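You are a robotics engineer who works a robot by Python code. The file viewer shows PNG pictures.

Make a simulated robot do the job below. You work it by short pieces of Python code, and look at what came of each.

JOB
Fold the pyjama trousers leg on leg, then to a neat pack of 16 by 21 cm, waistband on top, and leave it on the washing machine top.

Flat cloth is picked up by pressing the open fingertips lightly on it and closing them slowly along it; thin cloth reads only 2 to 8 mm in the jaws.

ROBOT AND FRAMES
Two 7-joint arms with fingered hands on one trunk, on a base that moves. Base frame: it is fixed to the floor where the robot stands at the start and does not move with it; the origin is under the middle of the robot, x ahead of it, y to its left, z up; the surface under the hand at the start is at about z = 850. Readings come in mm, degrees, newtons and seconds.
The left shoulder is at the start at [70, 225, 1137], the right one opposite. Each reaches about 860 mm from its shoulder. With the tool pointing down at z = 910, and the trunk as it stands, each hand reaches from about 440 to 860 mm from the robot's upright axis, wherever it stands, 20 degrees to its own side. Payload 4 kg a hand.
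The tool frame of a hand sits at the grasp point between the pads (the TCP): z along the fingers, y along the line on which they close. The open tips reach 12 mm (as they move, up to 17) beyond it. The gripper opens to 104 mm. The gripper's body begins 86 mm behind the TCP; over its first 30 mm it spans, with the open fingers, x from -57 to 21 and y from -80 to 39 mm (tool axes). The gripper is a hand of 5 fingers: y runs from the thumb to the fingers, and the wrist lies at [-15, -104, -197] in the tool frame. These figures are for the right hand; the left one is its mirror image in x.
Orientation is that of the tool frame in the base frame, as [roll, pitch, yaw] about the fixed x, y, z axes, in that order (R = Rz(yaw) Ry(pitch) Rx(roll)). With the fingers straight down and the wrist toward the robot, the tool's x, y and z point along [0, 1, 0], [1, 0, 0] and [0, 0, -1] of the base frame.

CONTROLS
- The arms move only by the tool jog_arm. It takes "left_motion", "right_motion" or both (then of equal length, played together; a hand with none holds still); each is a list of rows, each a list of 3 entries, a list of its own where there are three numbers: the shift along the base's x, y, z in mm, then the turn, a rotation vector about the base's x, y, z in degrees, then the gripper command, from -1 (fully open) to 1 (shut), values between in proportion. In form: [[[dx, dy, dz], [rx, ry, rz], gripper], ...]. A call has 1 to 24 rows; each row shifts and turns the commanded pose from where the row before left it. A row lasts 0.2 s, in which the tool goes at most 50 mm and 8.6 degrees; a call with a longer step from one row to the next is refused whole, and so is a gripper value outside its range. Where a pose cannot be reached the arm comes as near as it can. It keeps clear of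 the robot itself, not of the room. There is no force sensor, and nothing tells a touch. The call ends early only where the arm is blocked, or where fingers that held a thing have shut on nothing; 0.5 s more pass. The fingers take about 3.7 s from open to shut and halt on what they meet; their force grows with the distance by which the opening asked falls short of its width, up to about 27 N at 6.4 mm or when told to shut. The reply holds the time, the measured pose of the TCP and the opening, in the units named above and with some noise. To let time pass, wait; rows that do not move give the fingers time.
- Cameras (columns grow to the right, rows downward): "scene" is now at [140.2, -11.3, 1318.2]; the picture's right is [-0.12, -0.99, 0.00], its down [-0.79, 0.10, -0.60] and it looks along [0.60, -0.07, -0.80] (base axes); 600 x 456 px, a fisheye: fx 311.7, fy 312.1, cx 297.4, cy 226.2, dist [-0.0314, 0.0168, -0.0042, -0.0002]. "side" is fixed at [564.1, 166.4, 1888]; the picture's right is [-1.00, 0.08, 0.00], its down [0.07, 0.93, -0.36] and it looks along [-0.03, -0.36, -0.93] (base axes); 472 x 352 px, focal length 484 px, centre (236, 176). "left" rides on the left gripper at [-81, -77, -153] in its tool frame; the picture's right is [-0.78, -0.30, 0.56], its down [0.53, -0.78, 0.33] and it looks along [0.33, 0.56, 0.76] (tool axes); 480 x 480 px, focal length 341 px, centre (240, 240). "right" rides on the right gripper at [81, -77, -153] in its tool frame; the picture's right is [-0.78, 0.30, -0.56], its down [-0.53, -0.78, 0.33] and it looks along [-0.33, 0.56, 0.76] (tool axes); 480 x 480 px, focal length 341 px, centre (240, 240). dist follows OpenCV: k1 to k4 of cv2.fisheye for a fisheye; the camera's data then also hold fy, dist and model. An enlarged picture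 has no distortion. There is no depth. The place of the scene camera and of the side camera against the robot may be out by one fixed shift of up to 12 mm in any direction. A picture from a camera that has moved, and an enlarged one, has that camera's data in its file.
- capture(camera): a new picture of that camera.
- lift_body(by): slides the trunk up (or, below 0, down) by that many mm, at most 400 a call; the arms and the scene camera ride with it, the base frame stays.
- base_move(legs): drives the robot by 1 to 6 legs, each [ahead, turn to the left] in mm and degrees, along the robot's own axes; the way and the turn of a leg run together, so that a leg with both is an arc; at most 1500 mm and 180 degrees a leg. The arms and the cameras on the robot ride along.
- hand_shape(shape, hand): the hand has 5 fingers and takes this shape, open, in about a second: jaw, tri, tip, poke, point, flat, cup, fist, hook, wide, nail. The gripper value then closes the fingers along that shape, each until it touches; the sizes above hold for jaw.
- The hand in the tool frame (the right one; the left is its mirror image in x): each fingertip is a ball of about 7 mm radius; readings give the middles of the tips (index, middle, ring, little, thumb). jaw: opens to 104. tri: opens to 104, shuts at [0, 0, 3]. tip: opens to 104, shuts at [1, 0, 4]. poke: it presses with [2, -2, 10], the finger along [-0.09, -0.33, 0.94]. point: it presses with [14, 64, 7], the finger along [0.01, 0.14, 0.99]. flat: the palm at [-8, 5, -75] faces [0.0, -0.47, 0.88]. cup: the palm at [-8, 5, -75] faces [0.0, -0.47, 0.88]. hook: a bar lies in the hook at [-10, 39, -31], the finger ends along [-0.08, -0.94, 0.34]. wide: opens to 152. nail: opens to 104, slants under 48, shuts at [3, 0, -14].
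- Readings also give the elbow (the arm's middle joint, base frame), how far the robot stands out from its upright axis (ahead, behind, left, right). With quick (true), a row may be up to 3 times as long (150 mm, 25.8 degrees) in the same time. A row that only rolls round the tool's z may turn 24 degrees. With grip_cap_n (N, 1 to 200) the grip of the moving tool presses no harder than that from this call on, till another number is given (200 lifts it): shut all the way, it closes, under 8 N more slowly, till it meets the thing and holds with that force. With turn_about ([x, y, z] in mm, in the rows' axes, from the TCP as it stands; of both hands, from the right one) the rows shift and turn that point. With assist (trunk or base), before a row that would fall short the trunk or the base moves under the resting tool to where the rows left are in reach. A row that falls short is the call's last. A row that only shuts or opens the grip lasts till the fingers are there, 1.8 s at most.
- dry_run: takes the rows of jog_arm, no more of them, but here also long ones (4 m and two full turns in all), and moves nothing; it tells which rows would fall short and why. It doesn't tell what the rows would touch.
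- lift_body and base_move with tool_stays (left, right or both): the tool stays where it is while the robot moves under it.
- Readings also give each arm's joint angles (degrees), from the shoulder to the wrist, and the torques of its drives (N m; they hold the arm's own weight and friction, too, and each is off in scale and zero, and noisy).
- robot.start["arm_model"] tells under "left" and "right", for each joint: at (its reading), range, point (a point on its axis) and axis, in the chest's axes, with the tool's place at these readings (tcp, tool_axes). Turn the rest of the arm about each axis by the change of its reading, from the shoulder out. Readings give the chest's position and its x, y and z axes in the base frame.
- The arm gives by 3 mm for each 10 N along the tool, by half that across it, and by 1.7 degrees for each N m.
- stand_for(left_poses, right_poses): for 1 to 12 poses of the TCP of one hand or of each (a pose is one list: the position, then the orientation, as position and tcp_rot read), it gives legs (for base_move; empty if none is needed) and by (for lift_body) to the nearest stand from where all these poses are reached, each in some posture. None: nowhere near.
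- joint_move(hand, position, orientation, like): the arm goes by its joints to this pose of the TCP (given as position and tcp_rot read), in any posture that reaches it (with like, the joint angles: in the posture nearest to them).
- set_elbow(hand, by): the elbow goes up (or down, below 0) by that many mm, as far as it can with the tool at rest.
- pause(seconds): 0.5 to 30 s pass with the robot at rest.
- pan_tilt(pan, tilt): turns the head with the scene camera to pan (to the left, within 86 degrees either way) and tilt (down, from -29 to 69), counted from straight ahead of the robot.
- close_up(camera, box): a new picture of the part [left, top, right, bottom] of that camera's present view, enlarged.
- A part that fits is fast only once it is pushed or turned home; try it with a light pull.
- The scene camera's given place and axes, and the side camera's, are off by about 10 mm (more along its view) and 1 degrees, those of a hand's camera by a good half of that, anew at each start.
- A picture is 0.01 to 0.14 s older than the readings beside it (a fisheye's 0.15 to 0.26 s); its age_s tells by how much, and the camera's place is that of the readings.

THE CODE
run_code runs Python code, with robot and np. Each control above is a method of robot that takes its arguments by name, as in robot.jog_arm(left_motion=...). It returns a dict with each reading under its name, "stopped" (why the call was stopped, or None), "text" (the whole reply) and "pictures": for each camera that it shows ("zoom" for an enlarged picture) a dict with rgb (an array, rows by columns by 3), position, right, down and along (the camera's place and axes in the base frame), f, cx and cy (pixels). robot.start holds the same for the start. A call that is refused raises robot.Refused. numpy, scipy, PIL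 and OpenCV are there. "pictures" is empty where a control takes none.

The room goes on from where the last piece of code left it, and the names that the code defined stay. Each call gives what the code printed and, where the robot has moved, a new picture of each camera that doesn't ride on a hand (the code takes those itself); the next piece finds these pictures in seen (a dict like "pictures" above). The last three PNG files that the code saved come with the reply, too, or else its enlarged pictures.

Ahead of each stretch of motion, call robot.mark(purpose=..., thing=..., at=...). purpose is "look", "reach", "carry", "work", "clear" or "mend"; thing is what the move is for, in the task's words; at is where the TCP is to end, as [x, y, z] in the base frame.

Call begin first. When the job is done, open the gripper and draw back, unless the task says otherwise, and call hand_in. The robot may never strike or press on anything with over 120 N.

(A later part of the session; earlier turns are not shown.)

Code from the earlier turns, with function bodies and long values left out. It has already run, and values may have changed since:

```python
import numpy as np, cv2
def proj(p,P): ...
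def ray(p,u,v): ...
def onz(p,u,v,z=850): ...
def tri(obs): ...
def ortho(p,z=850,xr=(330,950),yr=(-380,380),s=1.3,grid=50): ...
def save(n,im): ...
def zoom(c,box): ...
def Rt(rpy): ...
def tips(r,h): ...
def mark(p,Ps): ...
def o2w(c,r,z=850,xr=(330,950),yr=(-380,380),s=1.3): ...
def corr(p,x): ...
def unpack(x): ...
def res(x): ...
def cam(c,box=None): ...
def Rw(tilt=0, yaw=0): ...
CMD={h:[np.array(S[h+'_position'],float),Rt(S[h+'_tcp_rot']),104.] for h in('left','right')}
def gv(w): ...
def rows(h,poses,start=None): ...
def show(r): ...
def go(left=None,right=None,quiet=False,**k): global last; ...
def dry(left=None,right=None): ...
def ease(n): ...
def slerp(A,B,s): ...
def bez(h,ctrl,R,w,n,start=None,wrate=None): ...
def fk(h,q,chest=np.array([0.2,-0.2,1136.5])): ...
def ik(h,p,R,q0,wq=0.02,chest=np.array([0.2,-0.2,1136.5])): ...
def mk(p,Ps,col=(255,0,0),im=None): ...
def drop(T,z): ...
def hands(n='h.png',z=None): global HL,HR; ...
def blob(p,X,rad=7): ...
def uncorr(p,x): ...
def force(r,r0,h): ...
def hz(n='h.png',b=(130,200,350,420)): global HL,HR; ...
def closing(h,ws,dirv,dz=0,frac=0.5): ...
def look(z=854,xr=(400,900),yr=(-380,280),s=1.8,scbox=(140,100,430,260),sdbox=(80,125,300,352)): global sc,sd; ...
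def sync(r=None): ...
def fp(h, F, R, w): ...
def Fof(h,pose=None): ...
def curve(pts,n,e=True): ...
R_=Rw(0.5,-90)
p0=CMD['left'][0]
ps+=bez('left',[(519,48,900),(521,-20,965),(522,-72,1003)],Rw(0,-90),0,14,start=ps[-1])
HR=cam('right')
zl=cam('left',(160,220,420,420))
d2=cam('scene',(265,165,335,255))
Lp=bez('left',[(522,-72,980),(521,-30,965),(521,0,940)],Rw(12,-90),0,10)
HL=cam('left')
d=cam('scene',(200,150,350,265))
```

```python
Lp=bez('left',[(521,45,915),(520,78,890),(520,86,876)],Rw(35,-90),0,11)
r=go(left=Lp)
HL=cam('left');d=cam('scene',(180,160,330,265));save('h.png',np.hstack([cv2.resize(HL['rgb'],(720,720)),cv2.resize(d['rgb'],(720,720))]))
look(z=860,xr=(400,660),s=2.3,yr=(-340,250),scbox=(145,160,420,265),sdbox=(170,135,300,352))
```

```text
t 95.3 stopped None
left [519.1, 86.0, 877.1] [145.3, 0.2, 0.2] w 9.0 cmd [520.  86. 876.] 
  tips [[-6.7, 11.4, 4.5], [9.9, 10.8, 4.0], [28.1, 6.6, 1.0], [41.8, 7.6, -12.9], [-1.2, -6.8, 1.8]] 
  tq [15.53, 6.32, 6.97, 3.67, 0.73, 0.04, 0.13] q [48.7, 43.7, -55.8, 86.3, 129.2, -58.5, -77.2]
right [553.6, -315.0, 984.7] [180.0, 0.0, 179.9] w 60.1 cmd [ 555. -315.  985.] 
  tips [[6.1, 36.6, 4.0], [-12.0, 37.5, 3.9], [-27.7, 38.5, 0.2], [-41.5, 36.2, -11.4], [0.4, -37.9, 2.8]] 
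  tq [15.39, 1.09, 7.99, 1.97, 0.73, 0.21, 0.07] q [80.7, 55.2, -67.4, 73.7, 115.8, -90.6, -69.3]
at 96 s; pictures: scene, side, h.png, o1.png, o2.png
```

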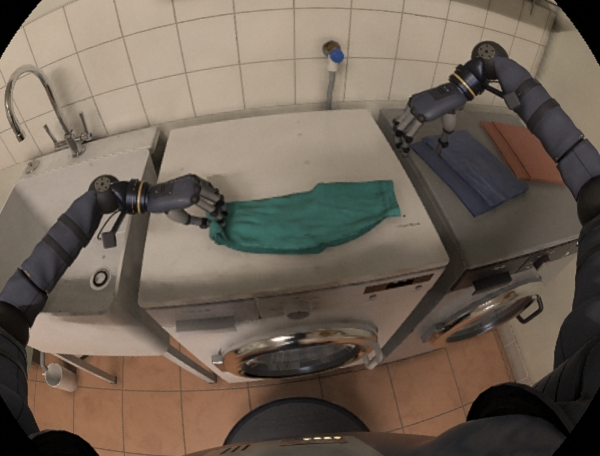

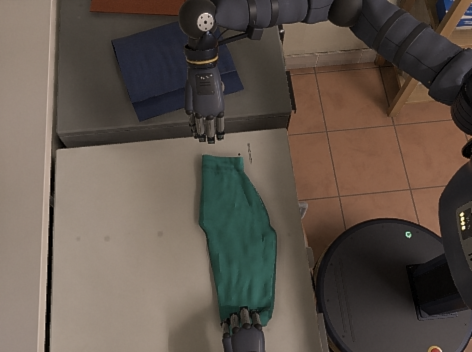

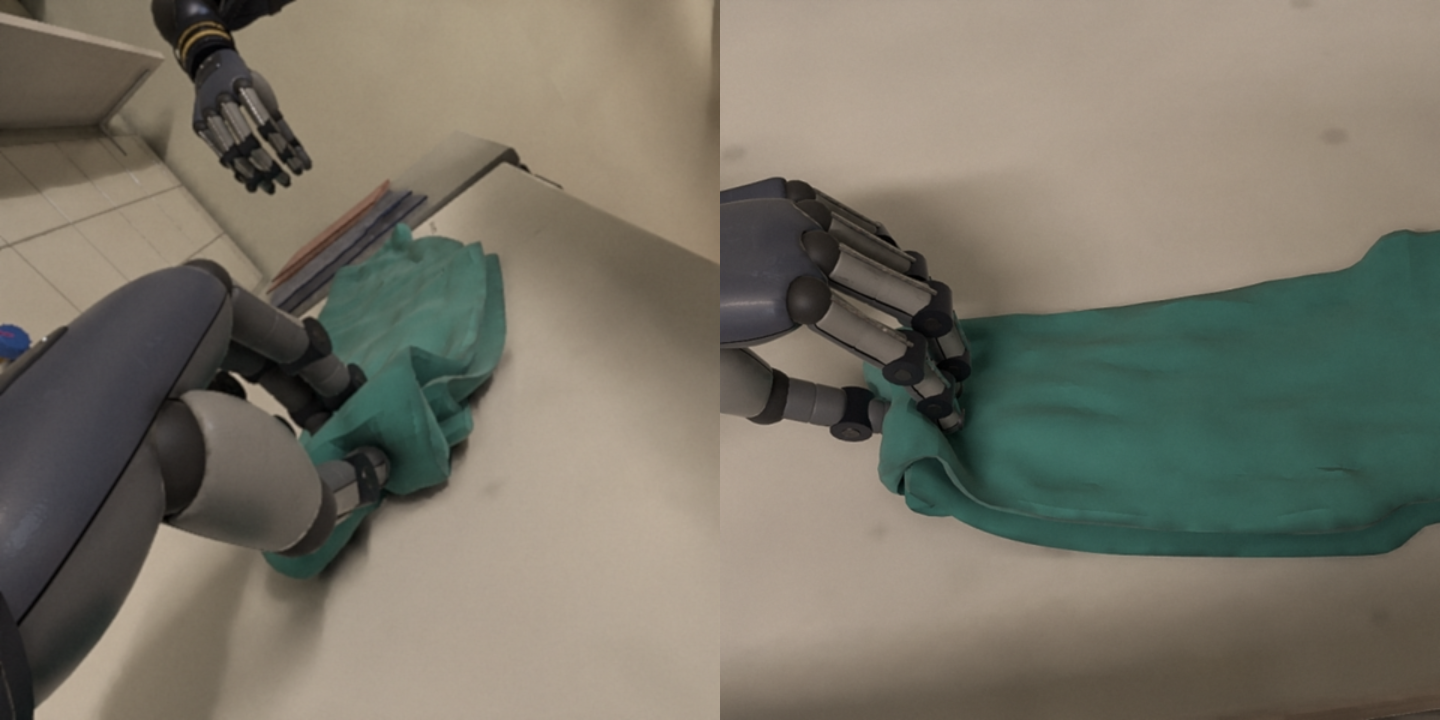

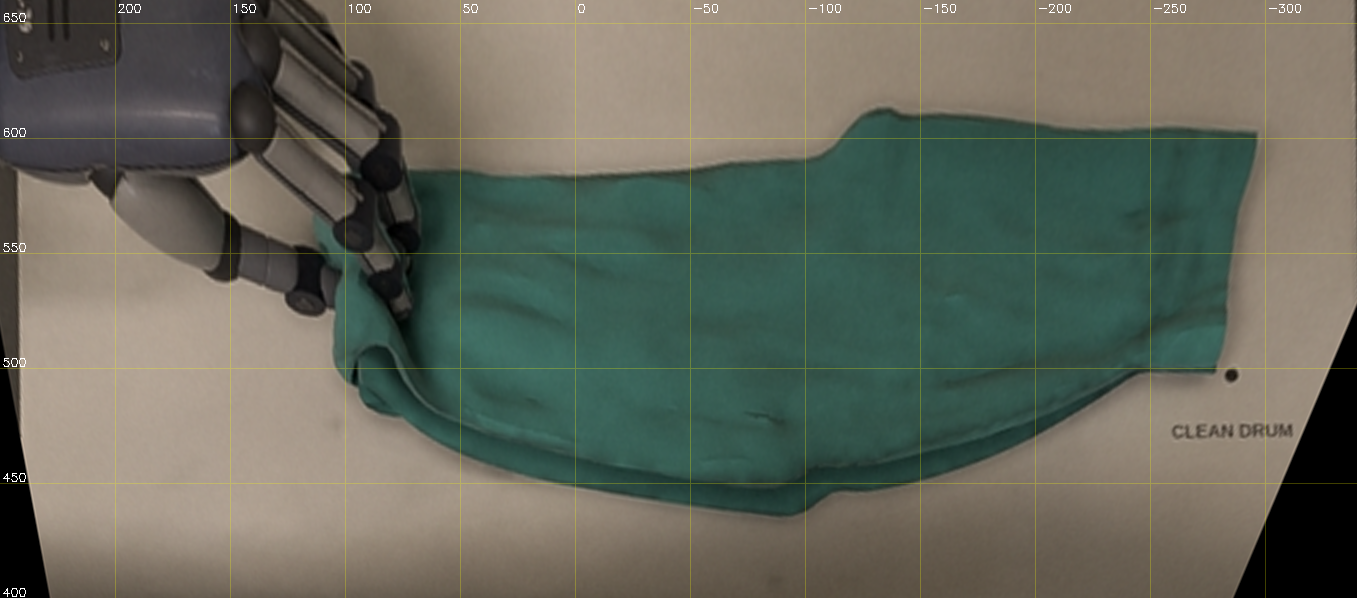

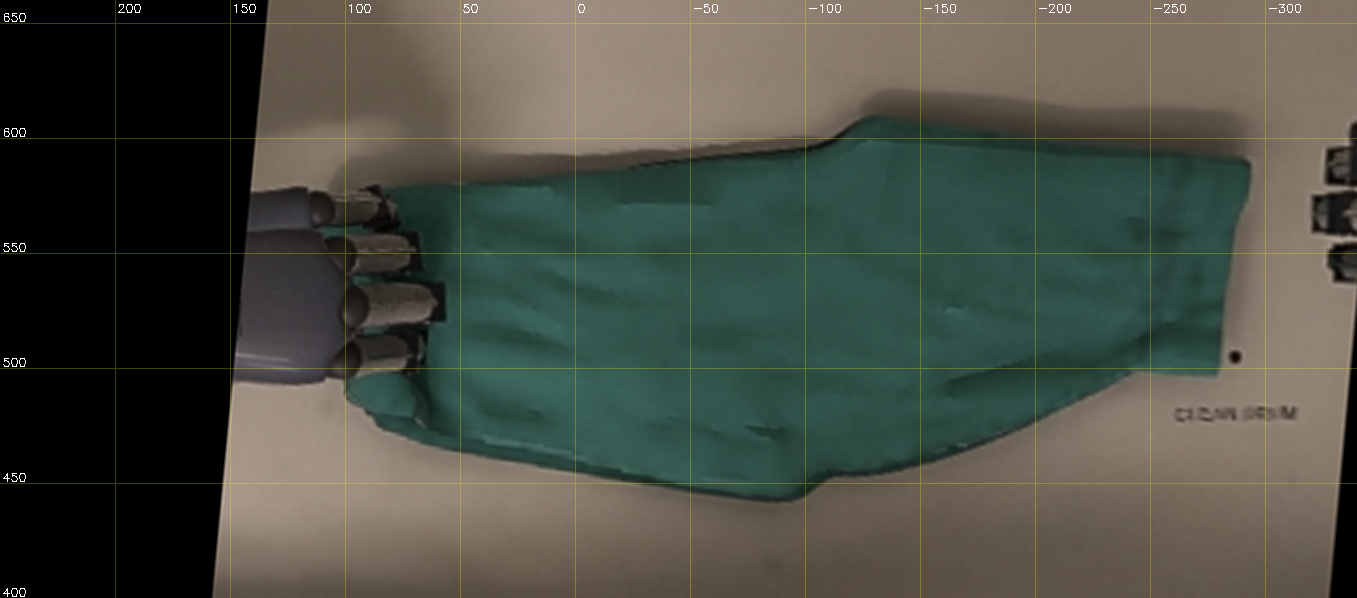

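```python
robot.mark(purpose='clear',thing='pyjama trousers: let go of the leg fold',at=[520,185,950])
p0,RL,_=CMD['left'];ty=RL[:,1]
Lp=[(p0+ty*(w-8)*0.5,RL,w) for w in(12,17,23,29,35,40,44)]
p1=Lp[-1][0]
Lp+=bez('left',[p1+[0,45,4],p1+[0,85,15],(520,185,950)],Rw(25,-90),44,11,start=Lp[-1])
Rp=[tuple(CMD['right'])]*5+bez('right',[(547,-255,960),(545,-247,892)],Rw(0.5,84),48,13)
dry(left=Lp,right=Rp)
r=go(left=Lp,right=Rp);print(tips(r,'right'))
hands(z=860)
look(z=864,xr=(400,660),s=2.3,yr=(-340,250),scbox=(175,160,420,265),sdbox=(170,135,300,352))
```

```text
every row is in reach
left fingertips at the last pose, as now bent (base frame): [[512.0, 173.0, 953.0], [529.0, 173.0, 952.0], [547.0, 178.0, 953.0], [561.0, 183.0, 966.0], [518.0, 191.0, 947.0]]
right fingertips at the last pose, as now bent (base frame): [[541.0, -210.0, 888.0], [558.0, -211.0, 888.0], [575.0, -212.0, 892.0], [588.0, -216.0, 903.0], [540.0, -285.0, 888.0]]
t 99.5 stopped None
left [519.2, 185.2, 951.1] [154.8, 0.1, 0.3] w 42.8 cmd [520. 185. 950.] 
  tips [[-6.0, 29.2, 4.1], [10.7, 28.2, 3.7], [28.1, 28.8, 1.2], [42.6, 31.1, -11.6], [0.3, -29.8, 3.6]] 
  tq [15.5, 5.82, 7.21, 1.74, 0.82, 0.09, 0.14] q [59.4, 55.1, -55.4, 88.4, 129.3, -70.4, -69.3]
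right [543.8, -247.3, 891.5] [179.4, -0.2, 174.2] w 47.4 cmd [ 545. -247.  892.] 
  tips [[6.1, 31.2, 3.9], [-11.0, 30.2, 3.7], [-27.7, 32.1, -1.0], [-42.7, 34.1, -11.0], [-0.3, -31.2, 2.8]] 
  tq [14.48, 2.05, 8.66, 1.96, 0.68, 0.4, 0.03] q [70.6, 54.8, -70.8, 85.1, 110.9, -72.0, -60.5]
[[ 540.9 -215.6  887.9]
 [ 557.8 -218.3  888.1]
 [ 574.6 -218.2  892.7]
 [ 589.8 -217.8  902.7]
 [ 540.9 -278.3  888.4]]
at 100 s; pictures: scene, side, h.png, o1.png, o2.png
```

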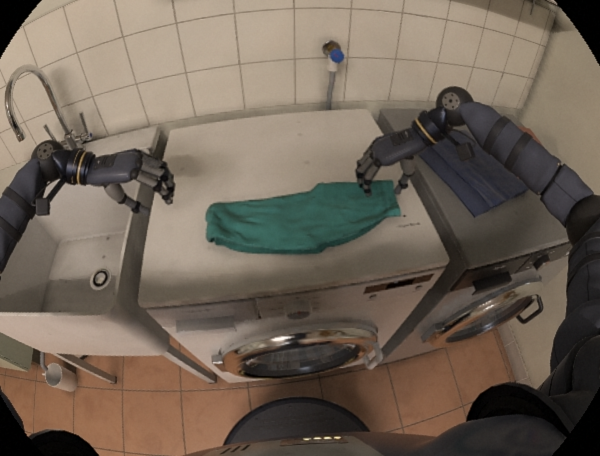

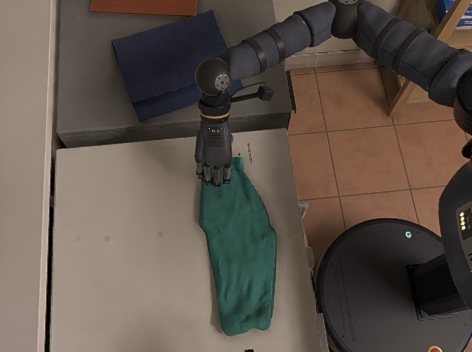

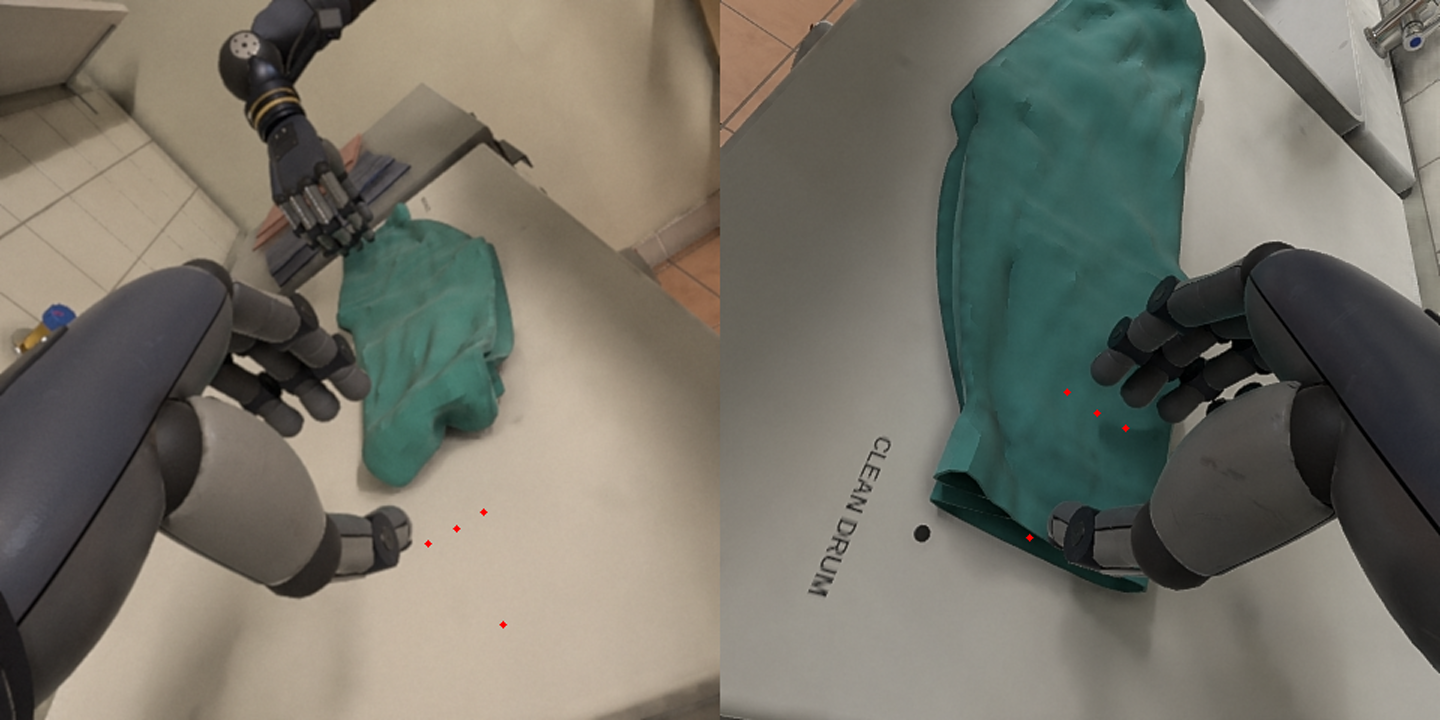

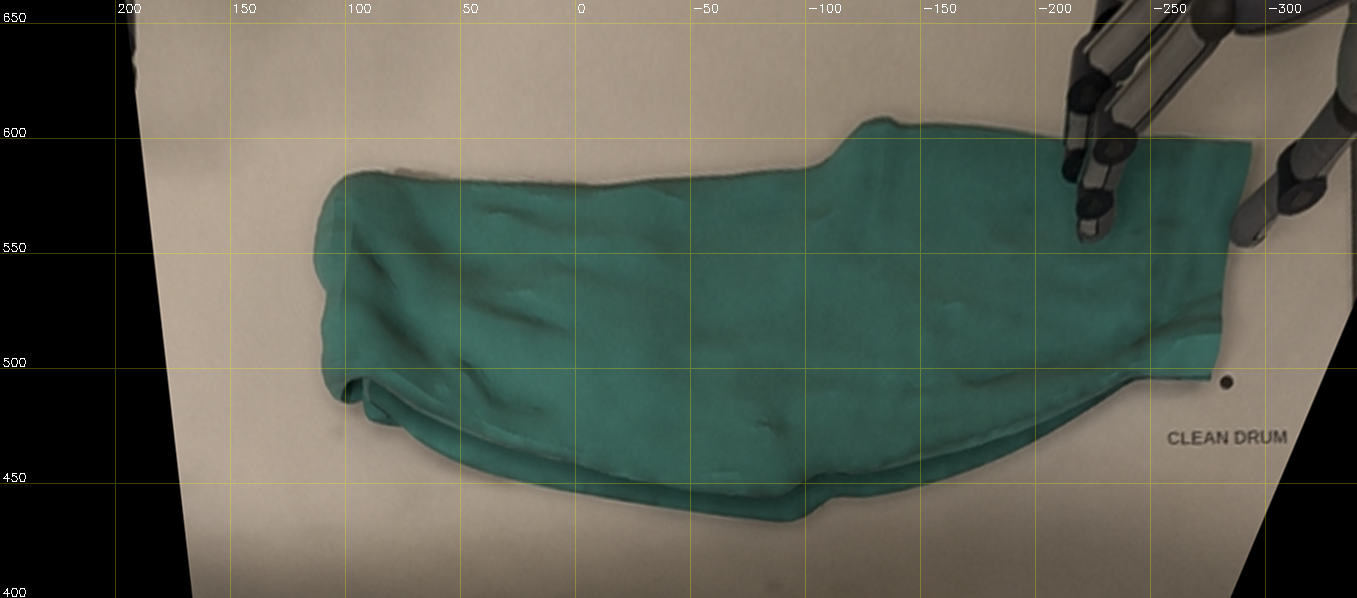

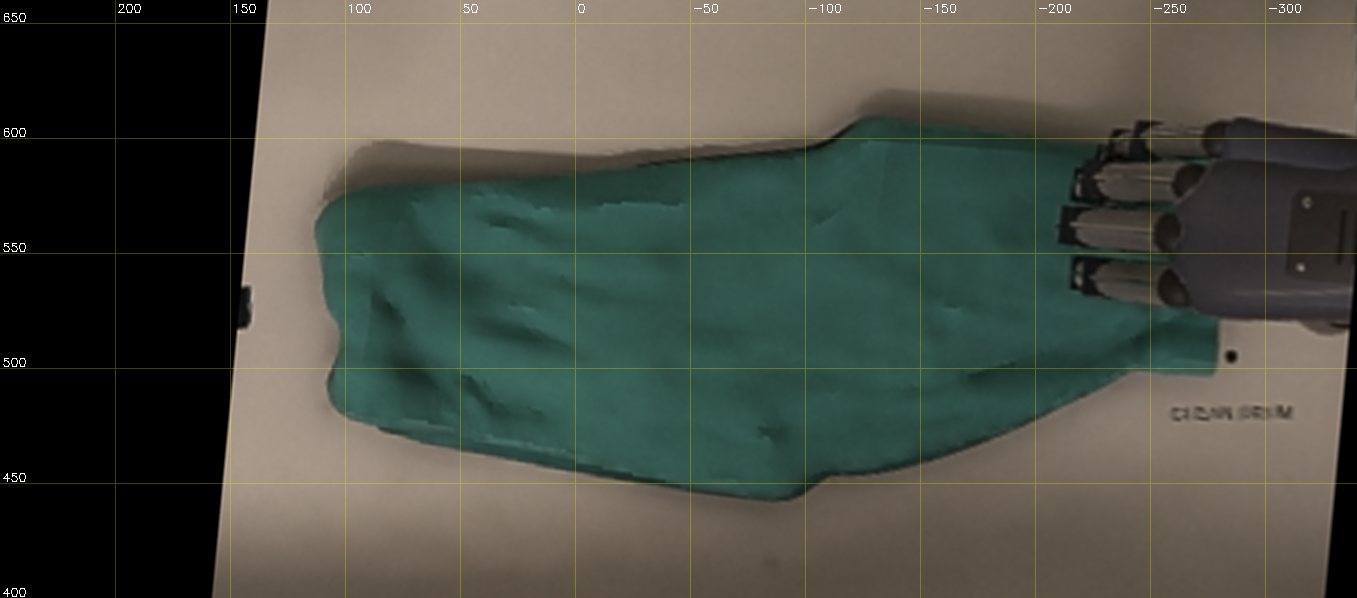

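```python
robot.mark(purpose='reach',thing='pyjama trousers: waistband',at=[544,-241,864])
rh=last;RR=Rw(0.5,84)
r=go(right=bez('right',[(544.5,-241,885),(544.5,-241,863.5)],RR,48,6));print(force(r,rh,'right'));print(tips(r,'right'))
HR=cam('right',(100,200,370,470));d=cam('scene',(335,150,425,235));save('h.png',np.hstack([cv2.resize(HR['rgb'],(720,720)),cv2.resize(d['rgb'],(720,720))]))
```

```text
t 101.1 stopped None
left [518.7, 185.2, 951.1] [154.8, 0.0, 0.3] w 42.8 cmd [520. 185. 950.] 
  tips [[-6.0, 29.2, 4.1], [10.7, 28.2, 3.7], [28.1, 28.8, 1.2], [42.6, 31.1, -11.6], [0.3, -29.8, 3.6]] 
  tq [14.84, 6.15, 7.37, 2.44, 0.8, 0.18, 0.16] q [59.4, 55.0, -55.4, 88.3, 129.3, -70.4, -69.3]
right [543.2, -241.1, 865.9] [179.5, 0.0, 174.2] w 47.7 cmd [ 544.5 -241.   863.5] 
  tips [[6.1, 31.2, 3.9], [-11.0, 30.2, 3.7], [-27.7, 32.1, -1.0], [-42.7, 34.1, -11.0], [-0.3, -31.2, 2.8]] 
  tq [12.86, 2.47, 6.64, 2.3, 0.33, 0.25, 0.07] q [67.9, 53.9, -71.1, 84.7, 109.6, -69.4, -61.6]
[1.8 0.5 3. ]
[[ 540.3 -209.4  862.3]
 [ 557.2 -212.1  862.5]
 [ 574.  -212.   867.2]
 [ 589.1 -211.6  877.2]
 [ 540.3 -272.1  862.8]]
at 101 s; pictures: scene, side, h.png
```

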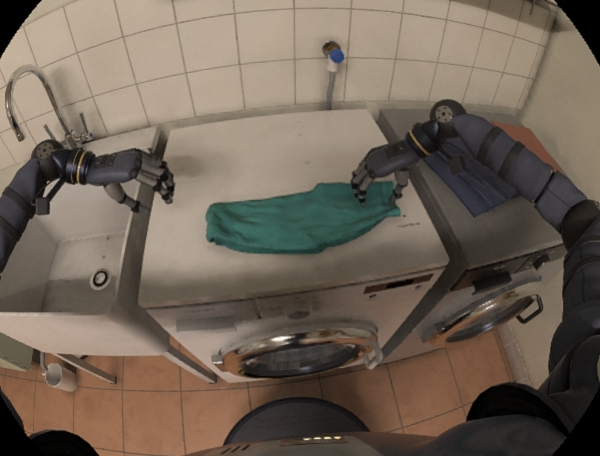

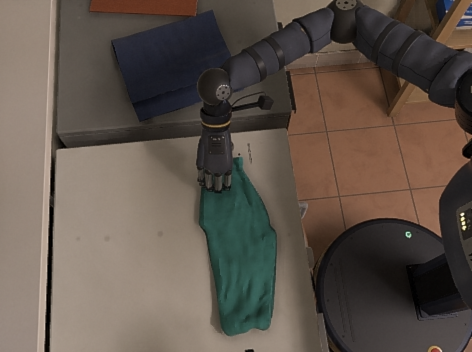

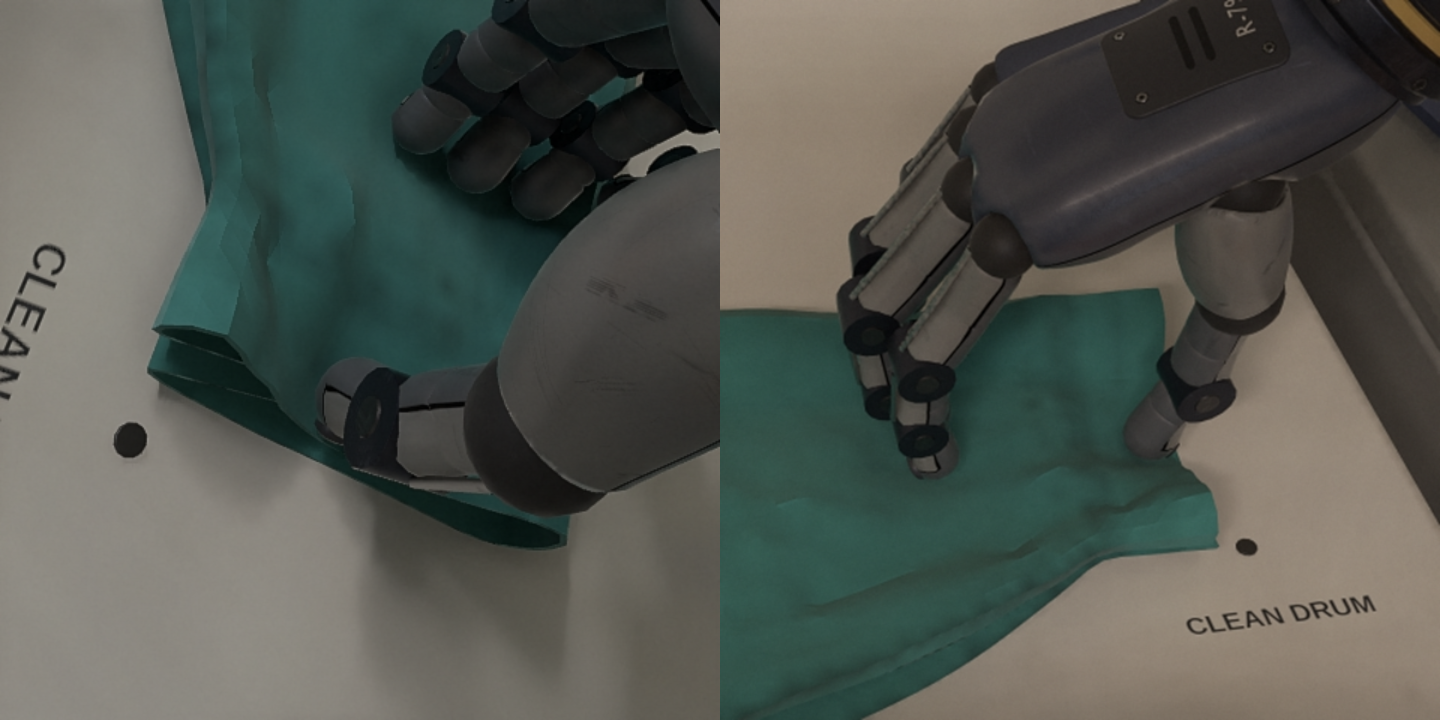

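```python
p0=CMD['right'][0];ty=RR[:,1].copy();ty[2]=0
ps=[]
for i in range(1,14):
    w=max(0,48-3.8*i); ps.append((p0+ty*min(19,1.8*i)+np.array([0,0,-min(1.3,0.4*i)]),RR,w))
ps+=[(ps[-1][0],RR,0)]
r=go(right=ps,grip_cap_n=7);print(force(r,rh,'right'));print(tips(r,'right'))
HR=cam('right',(100,200,370,470));d=cam('scene',(335,150,425,235));save('h.png',np.hstack([cv2.resize(HR['rgb'],(720,720)),cv2.resize(d['rgb'],(720,720))]))
```

```text
t 104.5 stopped None
left [518.7, 185.2, 951.2] [154.8, 0.0, 0.3] w 42.8 cmd [520. 185. 950.] 
  tips [[-6.0, 29.2, 4.1], [10.7, 28.2, 3.7], [28.1, 28.8, 1.2], [42.6, 31.1, -11.6], [0.3, -29.8, 3.6]] 
  tq [15.22, 6.42, 7.53, 2.27, 0.86, 0.16, 0.13] q [59.4, 55.0, -55.4, 88.4, 129.3, -70.4, -69.3]
right [545.1, -221.5, 864.5] [179.3, -0.1, 174.2] w 15.5 cmd [ 546.5 -222.1  862.2] 
  tips [[6.3, 12.1, 3.2], [-10.6, 12.4, 2.6], [-26.8, 9.7, 0.4], [-43.6, 11.7, -11.3], [0.2, -11.2, 1.3]] 
  tq [12.65, 1.84, 6.33, 2.05, 0.22, 0.14, 0.01] q [67.9, 52.0, -71.3, 85.3, 108.3, -68.3, -59.3]
[ 0.8 -0.4  4.3]
[[ 540.1 -208.8  861.5]
 [ 556.9 -210.2  862. ]
 [ 572.7 -214.6  864.2]
 [ 589.7 -214.4  875.9]
 [ 543.8 -232.6  863.1]]
at 104 s; pictures: scene, side, h.png
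```

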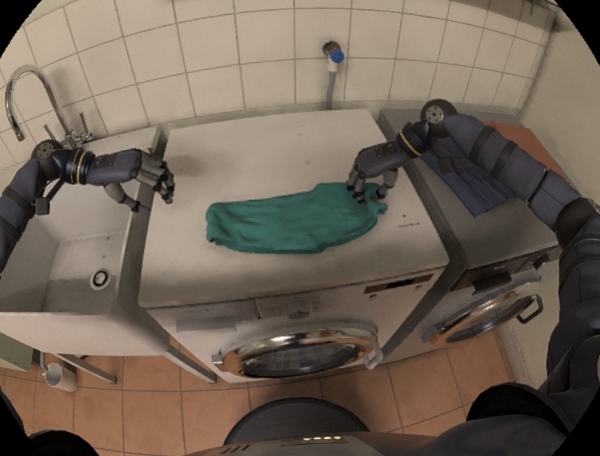

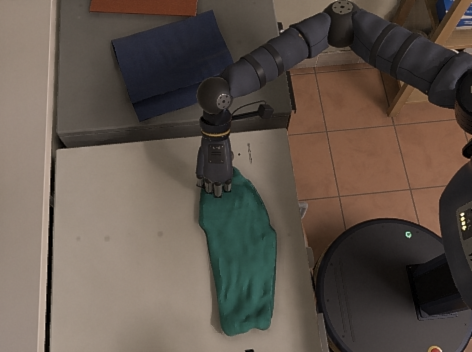

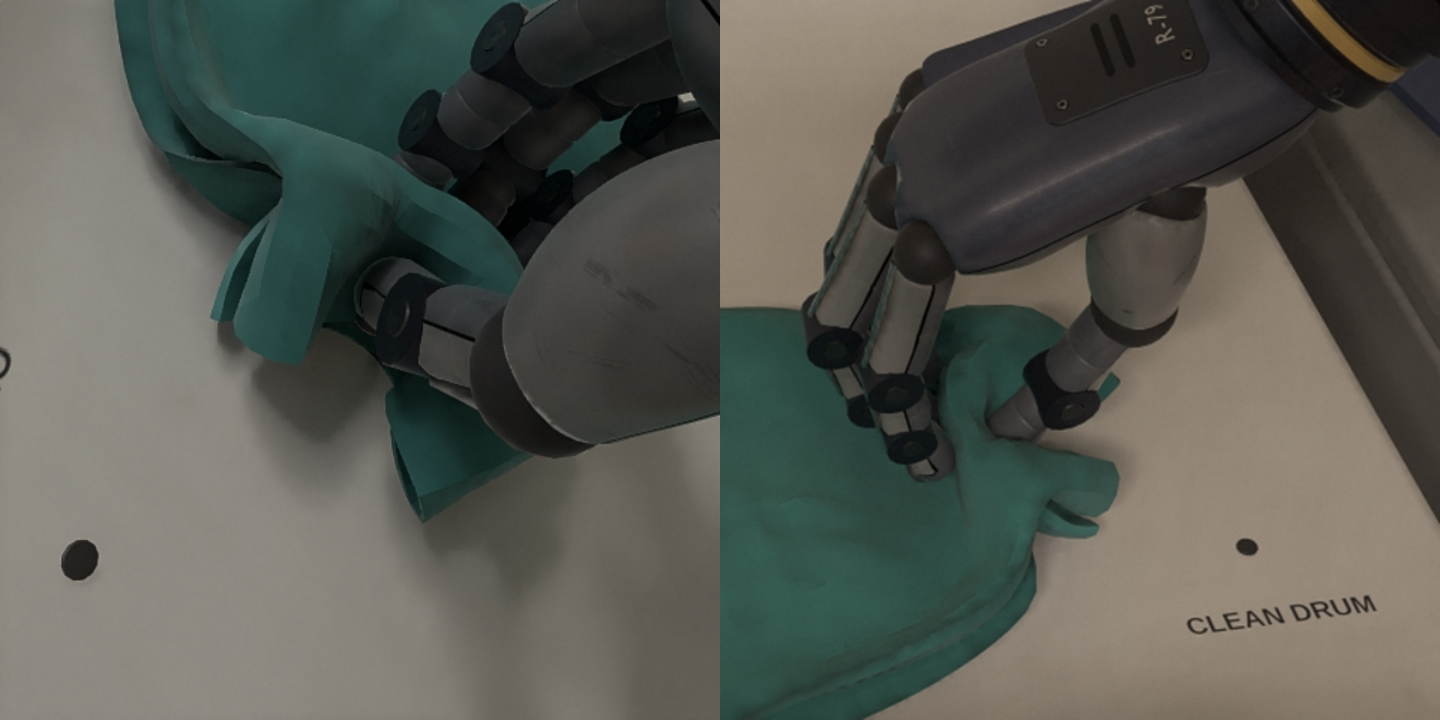

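```python
robot.mark(purpose='work',thing='pyjama trousers: fold the waist over on top',at=[551,8,897])
p0=CMD['right'][0]
ps=[(p0,RR,0),(p0+[0,0,1],RR,0)]
ps+=bez('right',[(547,-215,910),(548,-160,958),(549,-95,962)],Rw(-12,89),0,12,start=ps[-1])
Lp=bez('left',[(510,230,985),(490,275,1030)],Rw(10,-70),60,len(ps))
dry(left=Lp,right=ps)
r=go(left=Lp,right=ps,grip_cap_n=14)
HR=cam('right');d=cam('scene',(240,140,380,265));save('h.png',np.hstack([cv2.resize(HR['rgb'],(720,720)),cv2.resize(d['rgb'],(720,720))]))
```

```text
every row is in reach
left fingertips at the last pose, as now bent (base frame): [[493.0, 245.0, 1032.0], [509.0, 251.0, 1032.0], [525.0, 258.0, 1036.0], [538.0, 263.0, 1048.0], [479.0, 302.0, 1023.0]]
right fingertips at the last pose, as now bent (base frame): [[542.0, -84.0, 956.0], [559.0, -83.0, 956.0], [575.0, -86.0, 960.0], [591.0, -82.0, 971.0], [547.0, -106.0, 963.0]]
t 107.7 stopped None
left [488.9, 275.3, 1030.8] [170.1, 0.2, 20.1] w 58.3 cmd [ 490.  275. 1030.] 
  tips [[-6.2, 36.9, 4.1], [11.0, 36.7, 4.2], [27.7, 37.0, 0.1], [43.3, 40.4, -12.1], [-0.1, -37.7, 3.0]] 
  tq [12.52, 5.73, 7.44, 0.44, 0.44, 0.41, 0.09] q [70.0, 71.3, -53.7, 102.3, 117.9, -72.2, -41.2]
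right [547.8, -95.1, 961.2] [-168.0, -0.3, 178.8] w 9.6 cmd [549. -95. 962.] 
  tips [[4.6, 10.3, 2.6], [-11.8, 9.7, 3.1], [-26.9, 7.1, -0.2], [-42.5, 8.2, -12.1], [0.3, -7.5, 1.4]] 
  tq [17.57, 0.29, 8.72, 1.87, 0.33, 0.43, 0.05] q [85.4, 32.4, -77.1, 85.3, 100.3, -80.1, -36.7]
at 108 s; pictures: scene, side, h.png
```

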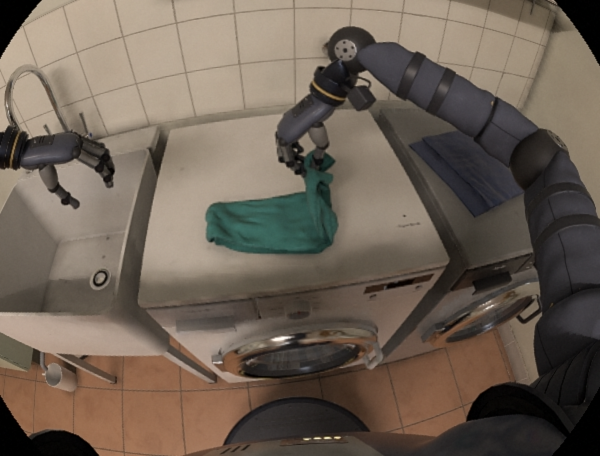

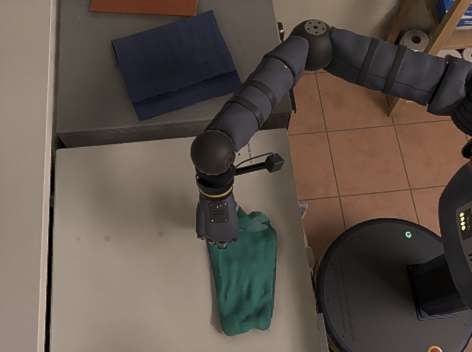

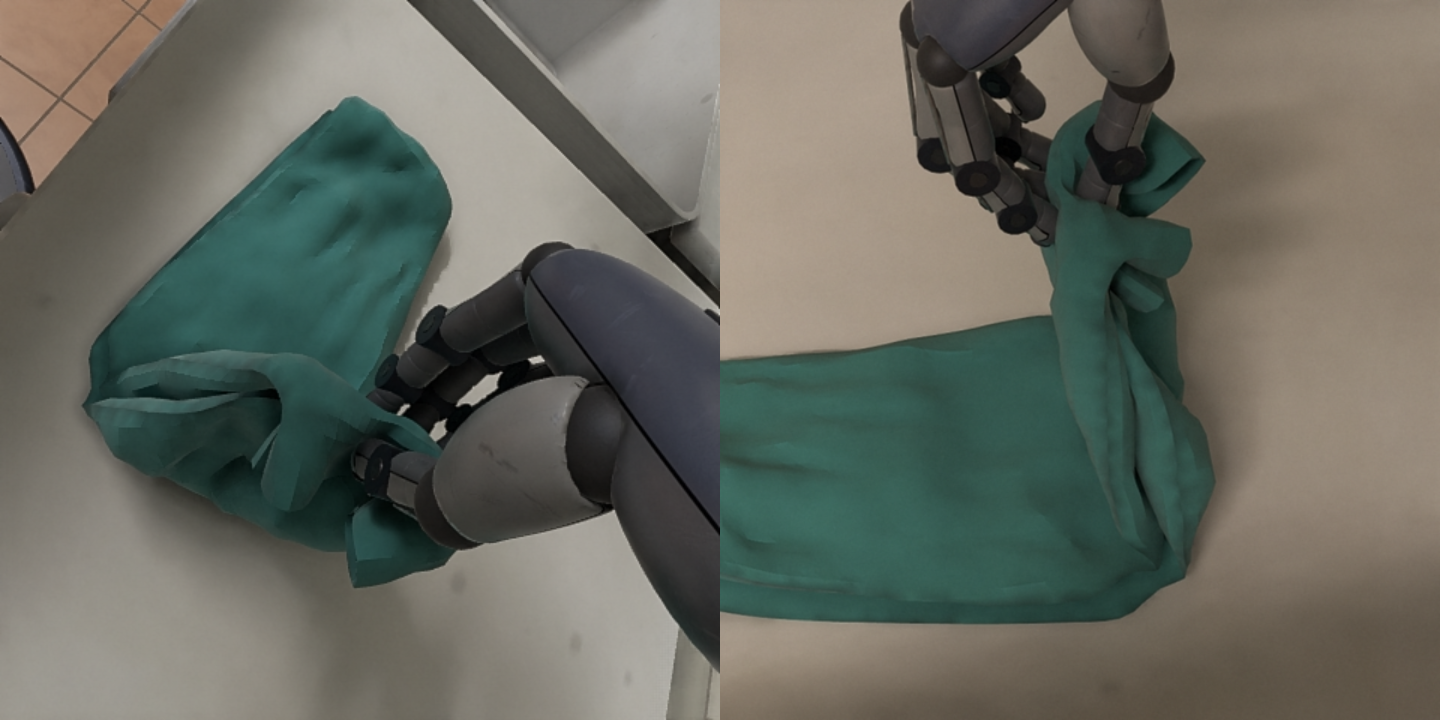

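```python
ps=bez('right',[(550,-45,958),(551,0,930),(551,12,893)],Rw(-38,92),0,11)
dry(right=ps)
r=go(right=ps);print(tips(r,'right'))
HR=cam('right');d=cam('scene',(195,150,345,265));save('h.png',np.hstack([cv2.resize(HR['rgb'],(720,720)),cv2.resize(d['rgb'],(720,720))]))
look(z=864,xr=(410,650),s=3.2,yr=(-170,160),scbox=(190,160,350,265),sdbox=(180,200,300,352))
```

```text
every row is in reach
right fingertips at the last pose, as now bent (base frame): [[544.0, 19.0, 884.0], [560.0, 18.0, 885.0], [576.0, 18.0, 889.0], [592.0, 27.0, 898.0], [549.0, 5.0, 897.0]]
t 110.7 stopped None
left [489.0, 275.3, 1030.7] [170.0, 0.2, 20.1] w 58.3 cmd [ 490.  275. 1030.] 
  tips [[-6.2, 36.9, 4.1], [11.0, 36.7, 4.2], [27.7, 37.0, 0.1], [43.3, 40.4, -12.1], [-0.1, -37.7, 3.0]] 
  tq [12.12, 5.11, 7.46, 0.33, 0.49, 0.42, 0.11] q [72.5, 71.9, -56.9, 102.3, 118.9, -71.2, -41.8]
right [549.9, 11.7, 892.5] [-142.3, -0.2, -177.9] w 7.8 cmd [551.  12. 893.] 
  tips [[4.9, 9.5, 3.3], [-11.8, 9.7, 3.1], [-27.0, 5.5, 0.3], [-42.5, 8.2, -12.1], [0.5, -8.0, 1.7]] 
  tq [18.86, -0.53, 7.63, 1.15, 0.11, 0.07, 0.07] q [87.7, 1.5, -91.9, 63.2, 88.6, -87.9, -30.2]
[[544.8  17.  884.1]
 [561.5  17.9 884.1]
 [576.7  16.9 888.8]
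 [591.9  27.1 896.9]
 [549.7   4.3 896. ]]
at 111 s; pictures: scene, side, h.png, o1.png, o2.png
```

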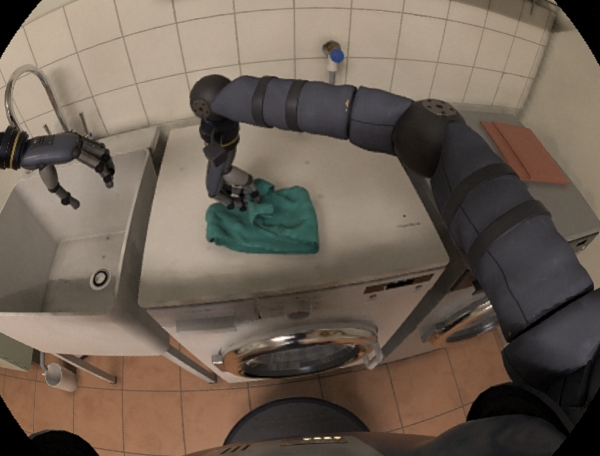

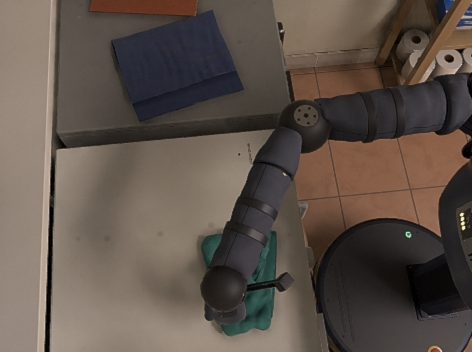

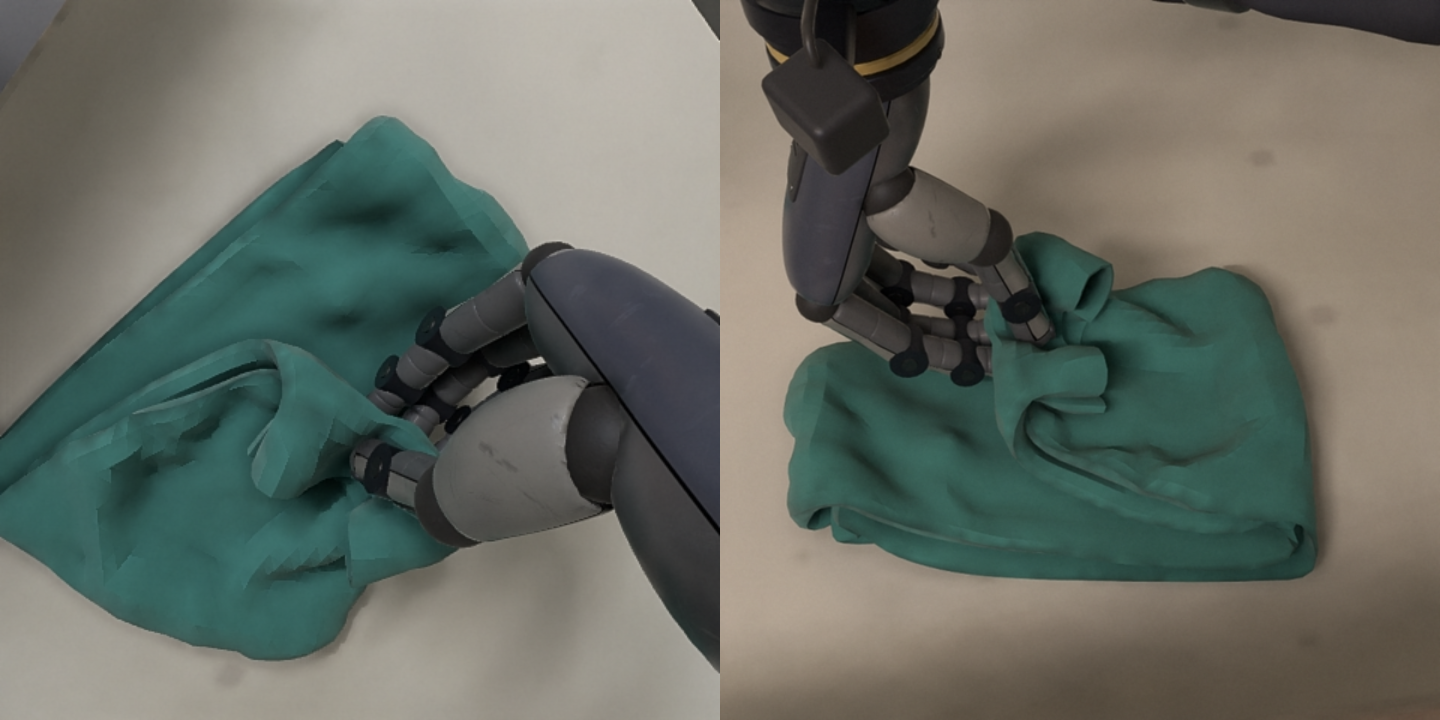

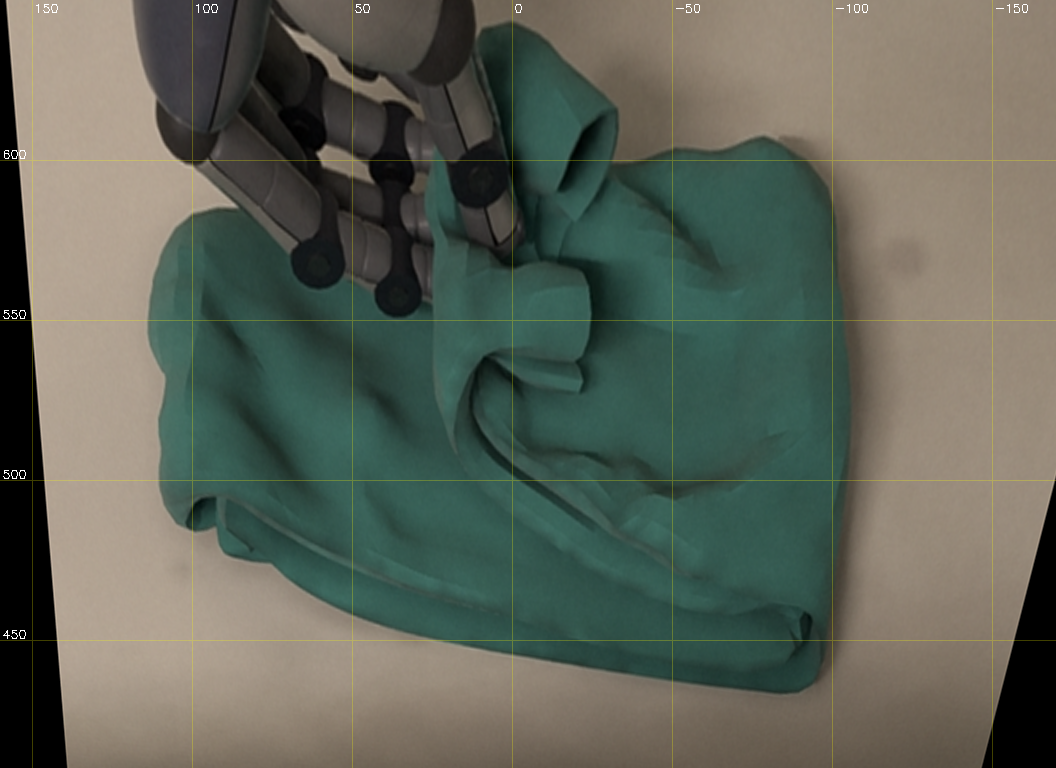

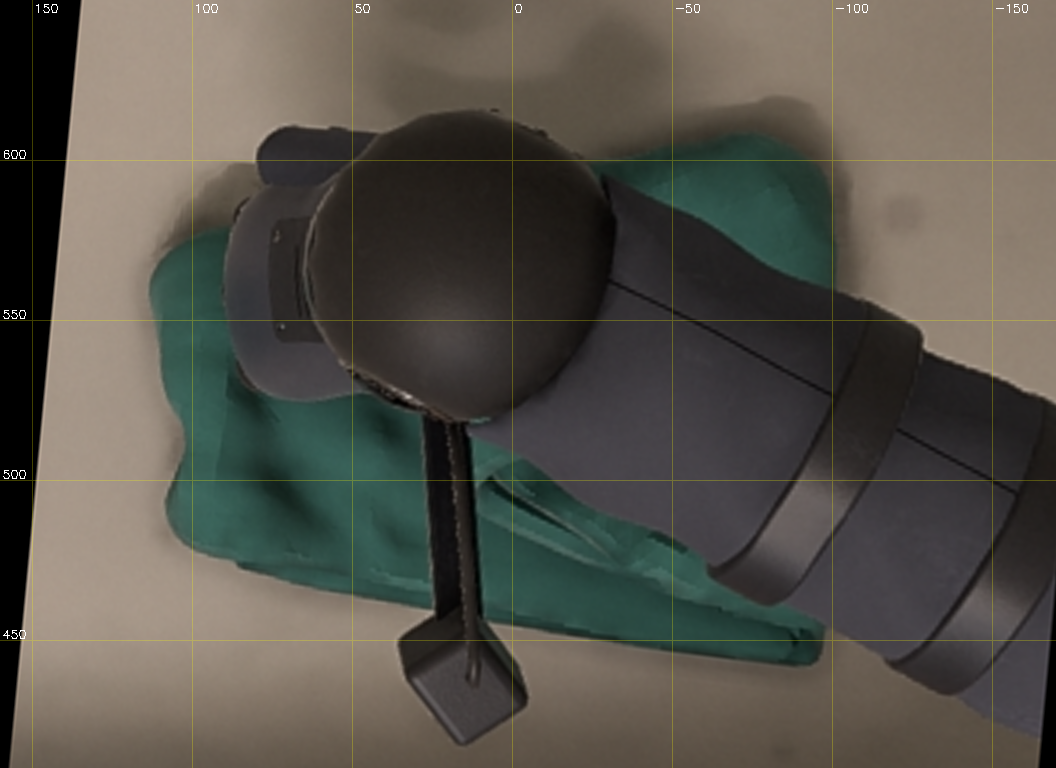

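```python
def tp(T,R,w): return (np.array(T,float)-R@np.array([0,-(w/2+8),2.5]),R,w)
p0,RR,_=CMD['right']
ps=bez('right',[p0+[0,11,-1]],RR,0,3)
T0=ps[-1][0]+RR@np.array([0,-8,2.5])
n=10
for i,s in enumerate(ease(n)):
    w=min(56,10+5.2*i);ww=max(0,w-8*(1-s))
    s2=min(1,(i+1)/8)
    R_=Rw(-38+44*s2,92)
    ps.append((tp(T0+np.array([0,-2,-1])*s,R_,ww)[0],R_,w))
print([np.round(Fof('right',p)) for p in ps[3:]])
dry(right=ps)
r=go(right=ps);print(tips(r,'right'))
HR=cam('right');d=cam('scene',(185,150,335,265));save('h.png',np.hstack([cv2.resize(HR['rgb'],(720,720)),cv2.resize(d['rgb'],(720,720))]))
```

```text
[array([553.,  32., 882.]), array([553.,  38., 881.]), array([553.,  44., 882.]), array([553.,  51., 883.]), array([552.,  57., 885.]), array([552.,  63., 888.]), array([552.,  69., 893.]), array([552.,  74., 899.]), array([551.,  80., 899.]), array([551.,  84., 900.])]
every row is in reach
right fingertips at the last pose, as now bent (base frame): [[543.0, 59.0, 898.0], [559.0, 59.0, 898.0], [575.0, 56.0, 901.0], [591.0, 57.0, 913.0], [548.0, 41.0, 898.0]]
t 113.7 stopped None
left [489.0, 275.0, 1031.3] [170.0, 0.2, 20.1] w 58.3 cmd [ 490.  275. 1030.] 
  tips [[-6.2, 36.9, 4.1], [11.0, 36.7, 4.2], [27.7, 37.0, 0.1], [43.3, 40.4, -12.1], [-0.1, -37.7, 3.0]] 
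  tq [12.28, 4.87, 7.56, -0.15, 0.46, 0.44, 0.14] q [72.6, 71.8, -56.8, 102.3, 118.9, -71.4, -41.7]
right [548.9, 49.2, 899.9] [173.8, 0.1, -178.2] w 54.2 cmd [550.   48.7 900.2] 
  tips [[6.6, 35.2, 4.4], [-11.0, 34.1, 4.8], [-28.3, 36.4, -0.3], [-41.2, 36.5, -11.9], [-0.9, -35.6, 2.9]] 
  tq [17.96, -1.33, 8.13, 2.74, 0.49, 0.62, 0.08] q [72.9, 19.5, -73.2, 78.1, 99.3, -62.9, -41.9]
[[541.2  84.4 899.3]
 [558.8  83.9 898.8]
 [576.   86.2 904.2]
 [589.   85.5 915.7]
 [550.9  14.2 893.2]]
at 114 s; pictures: scene, side, h.png
```

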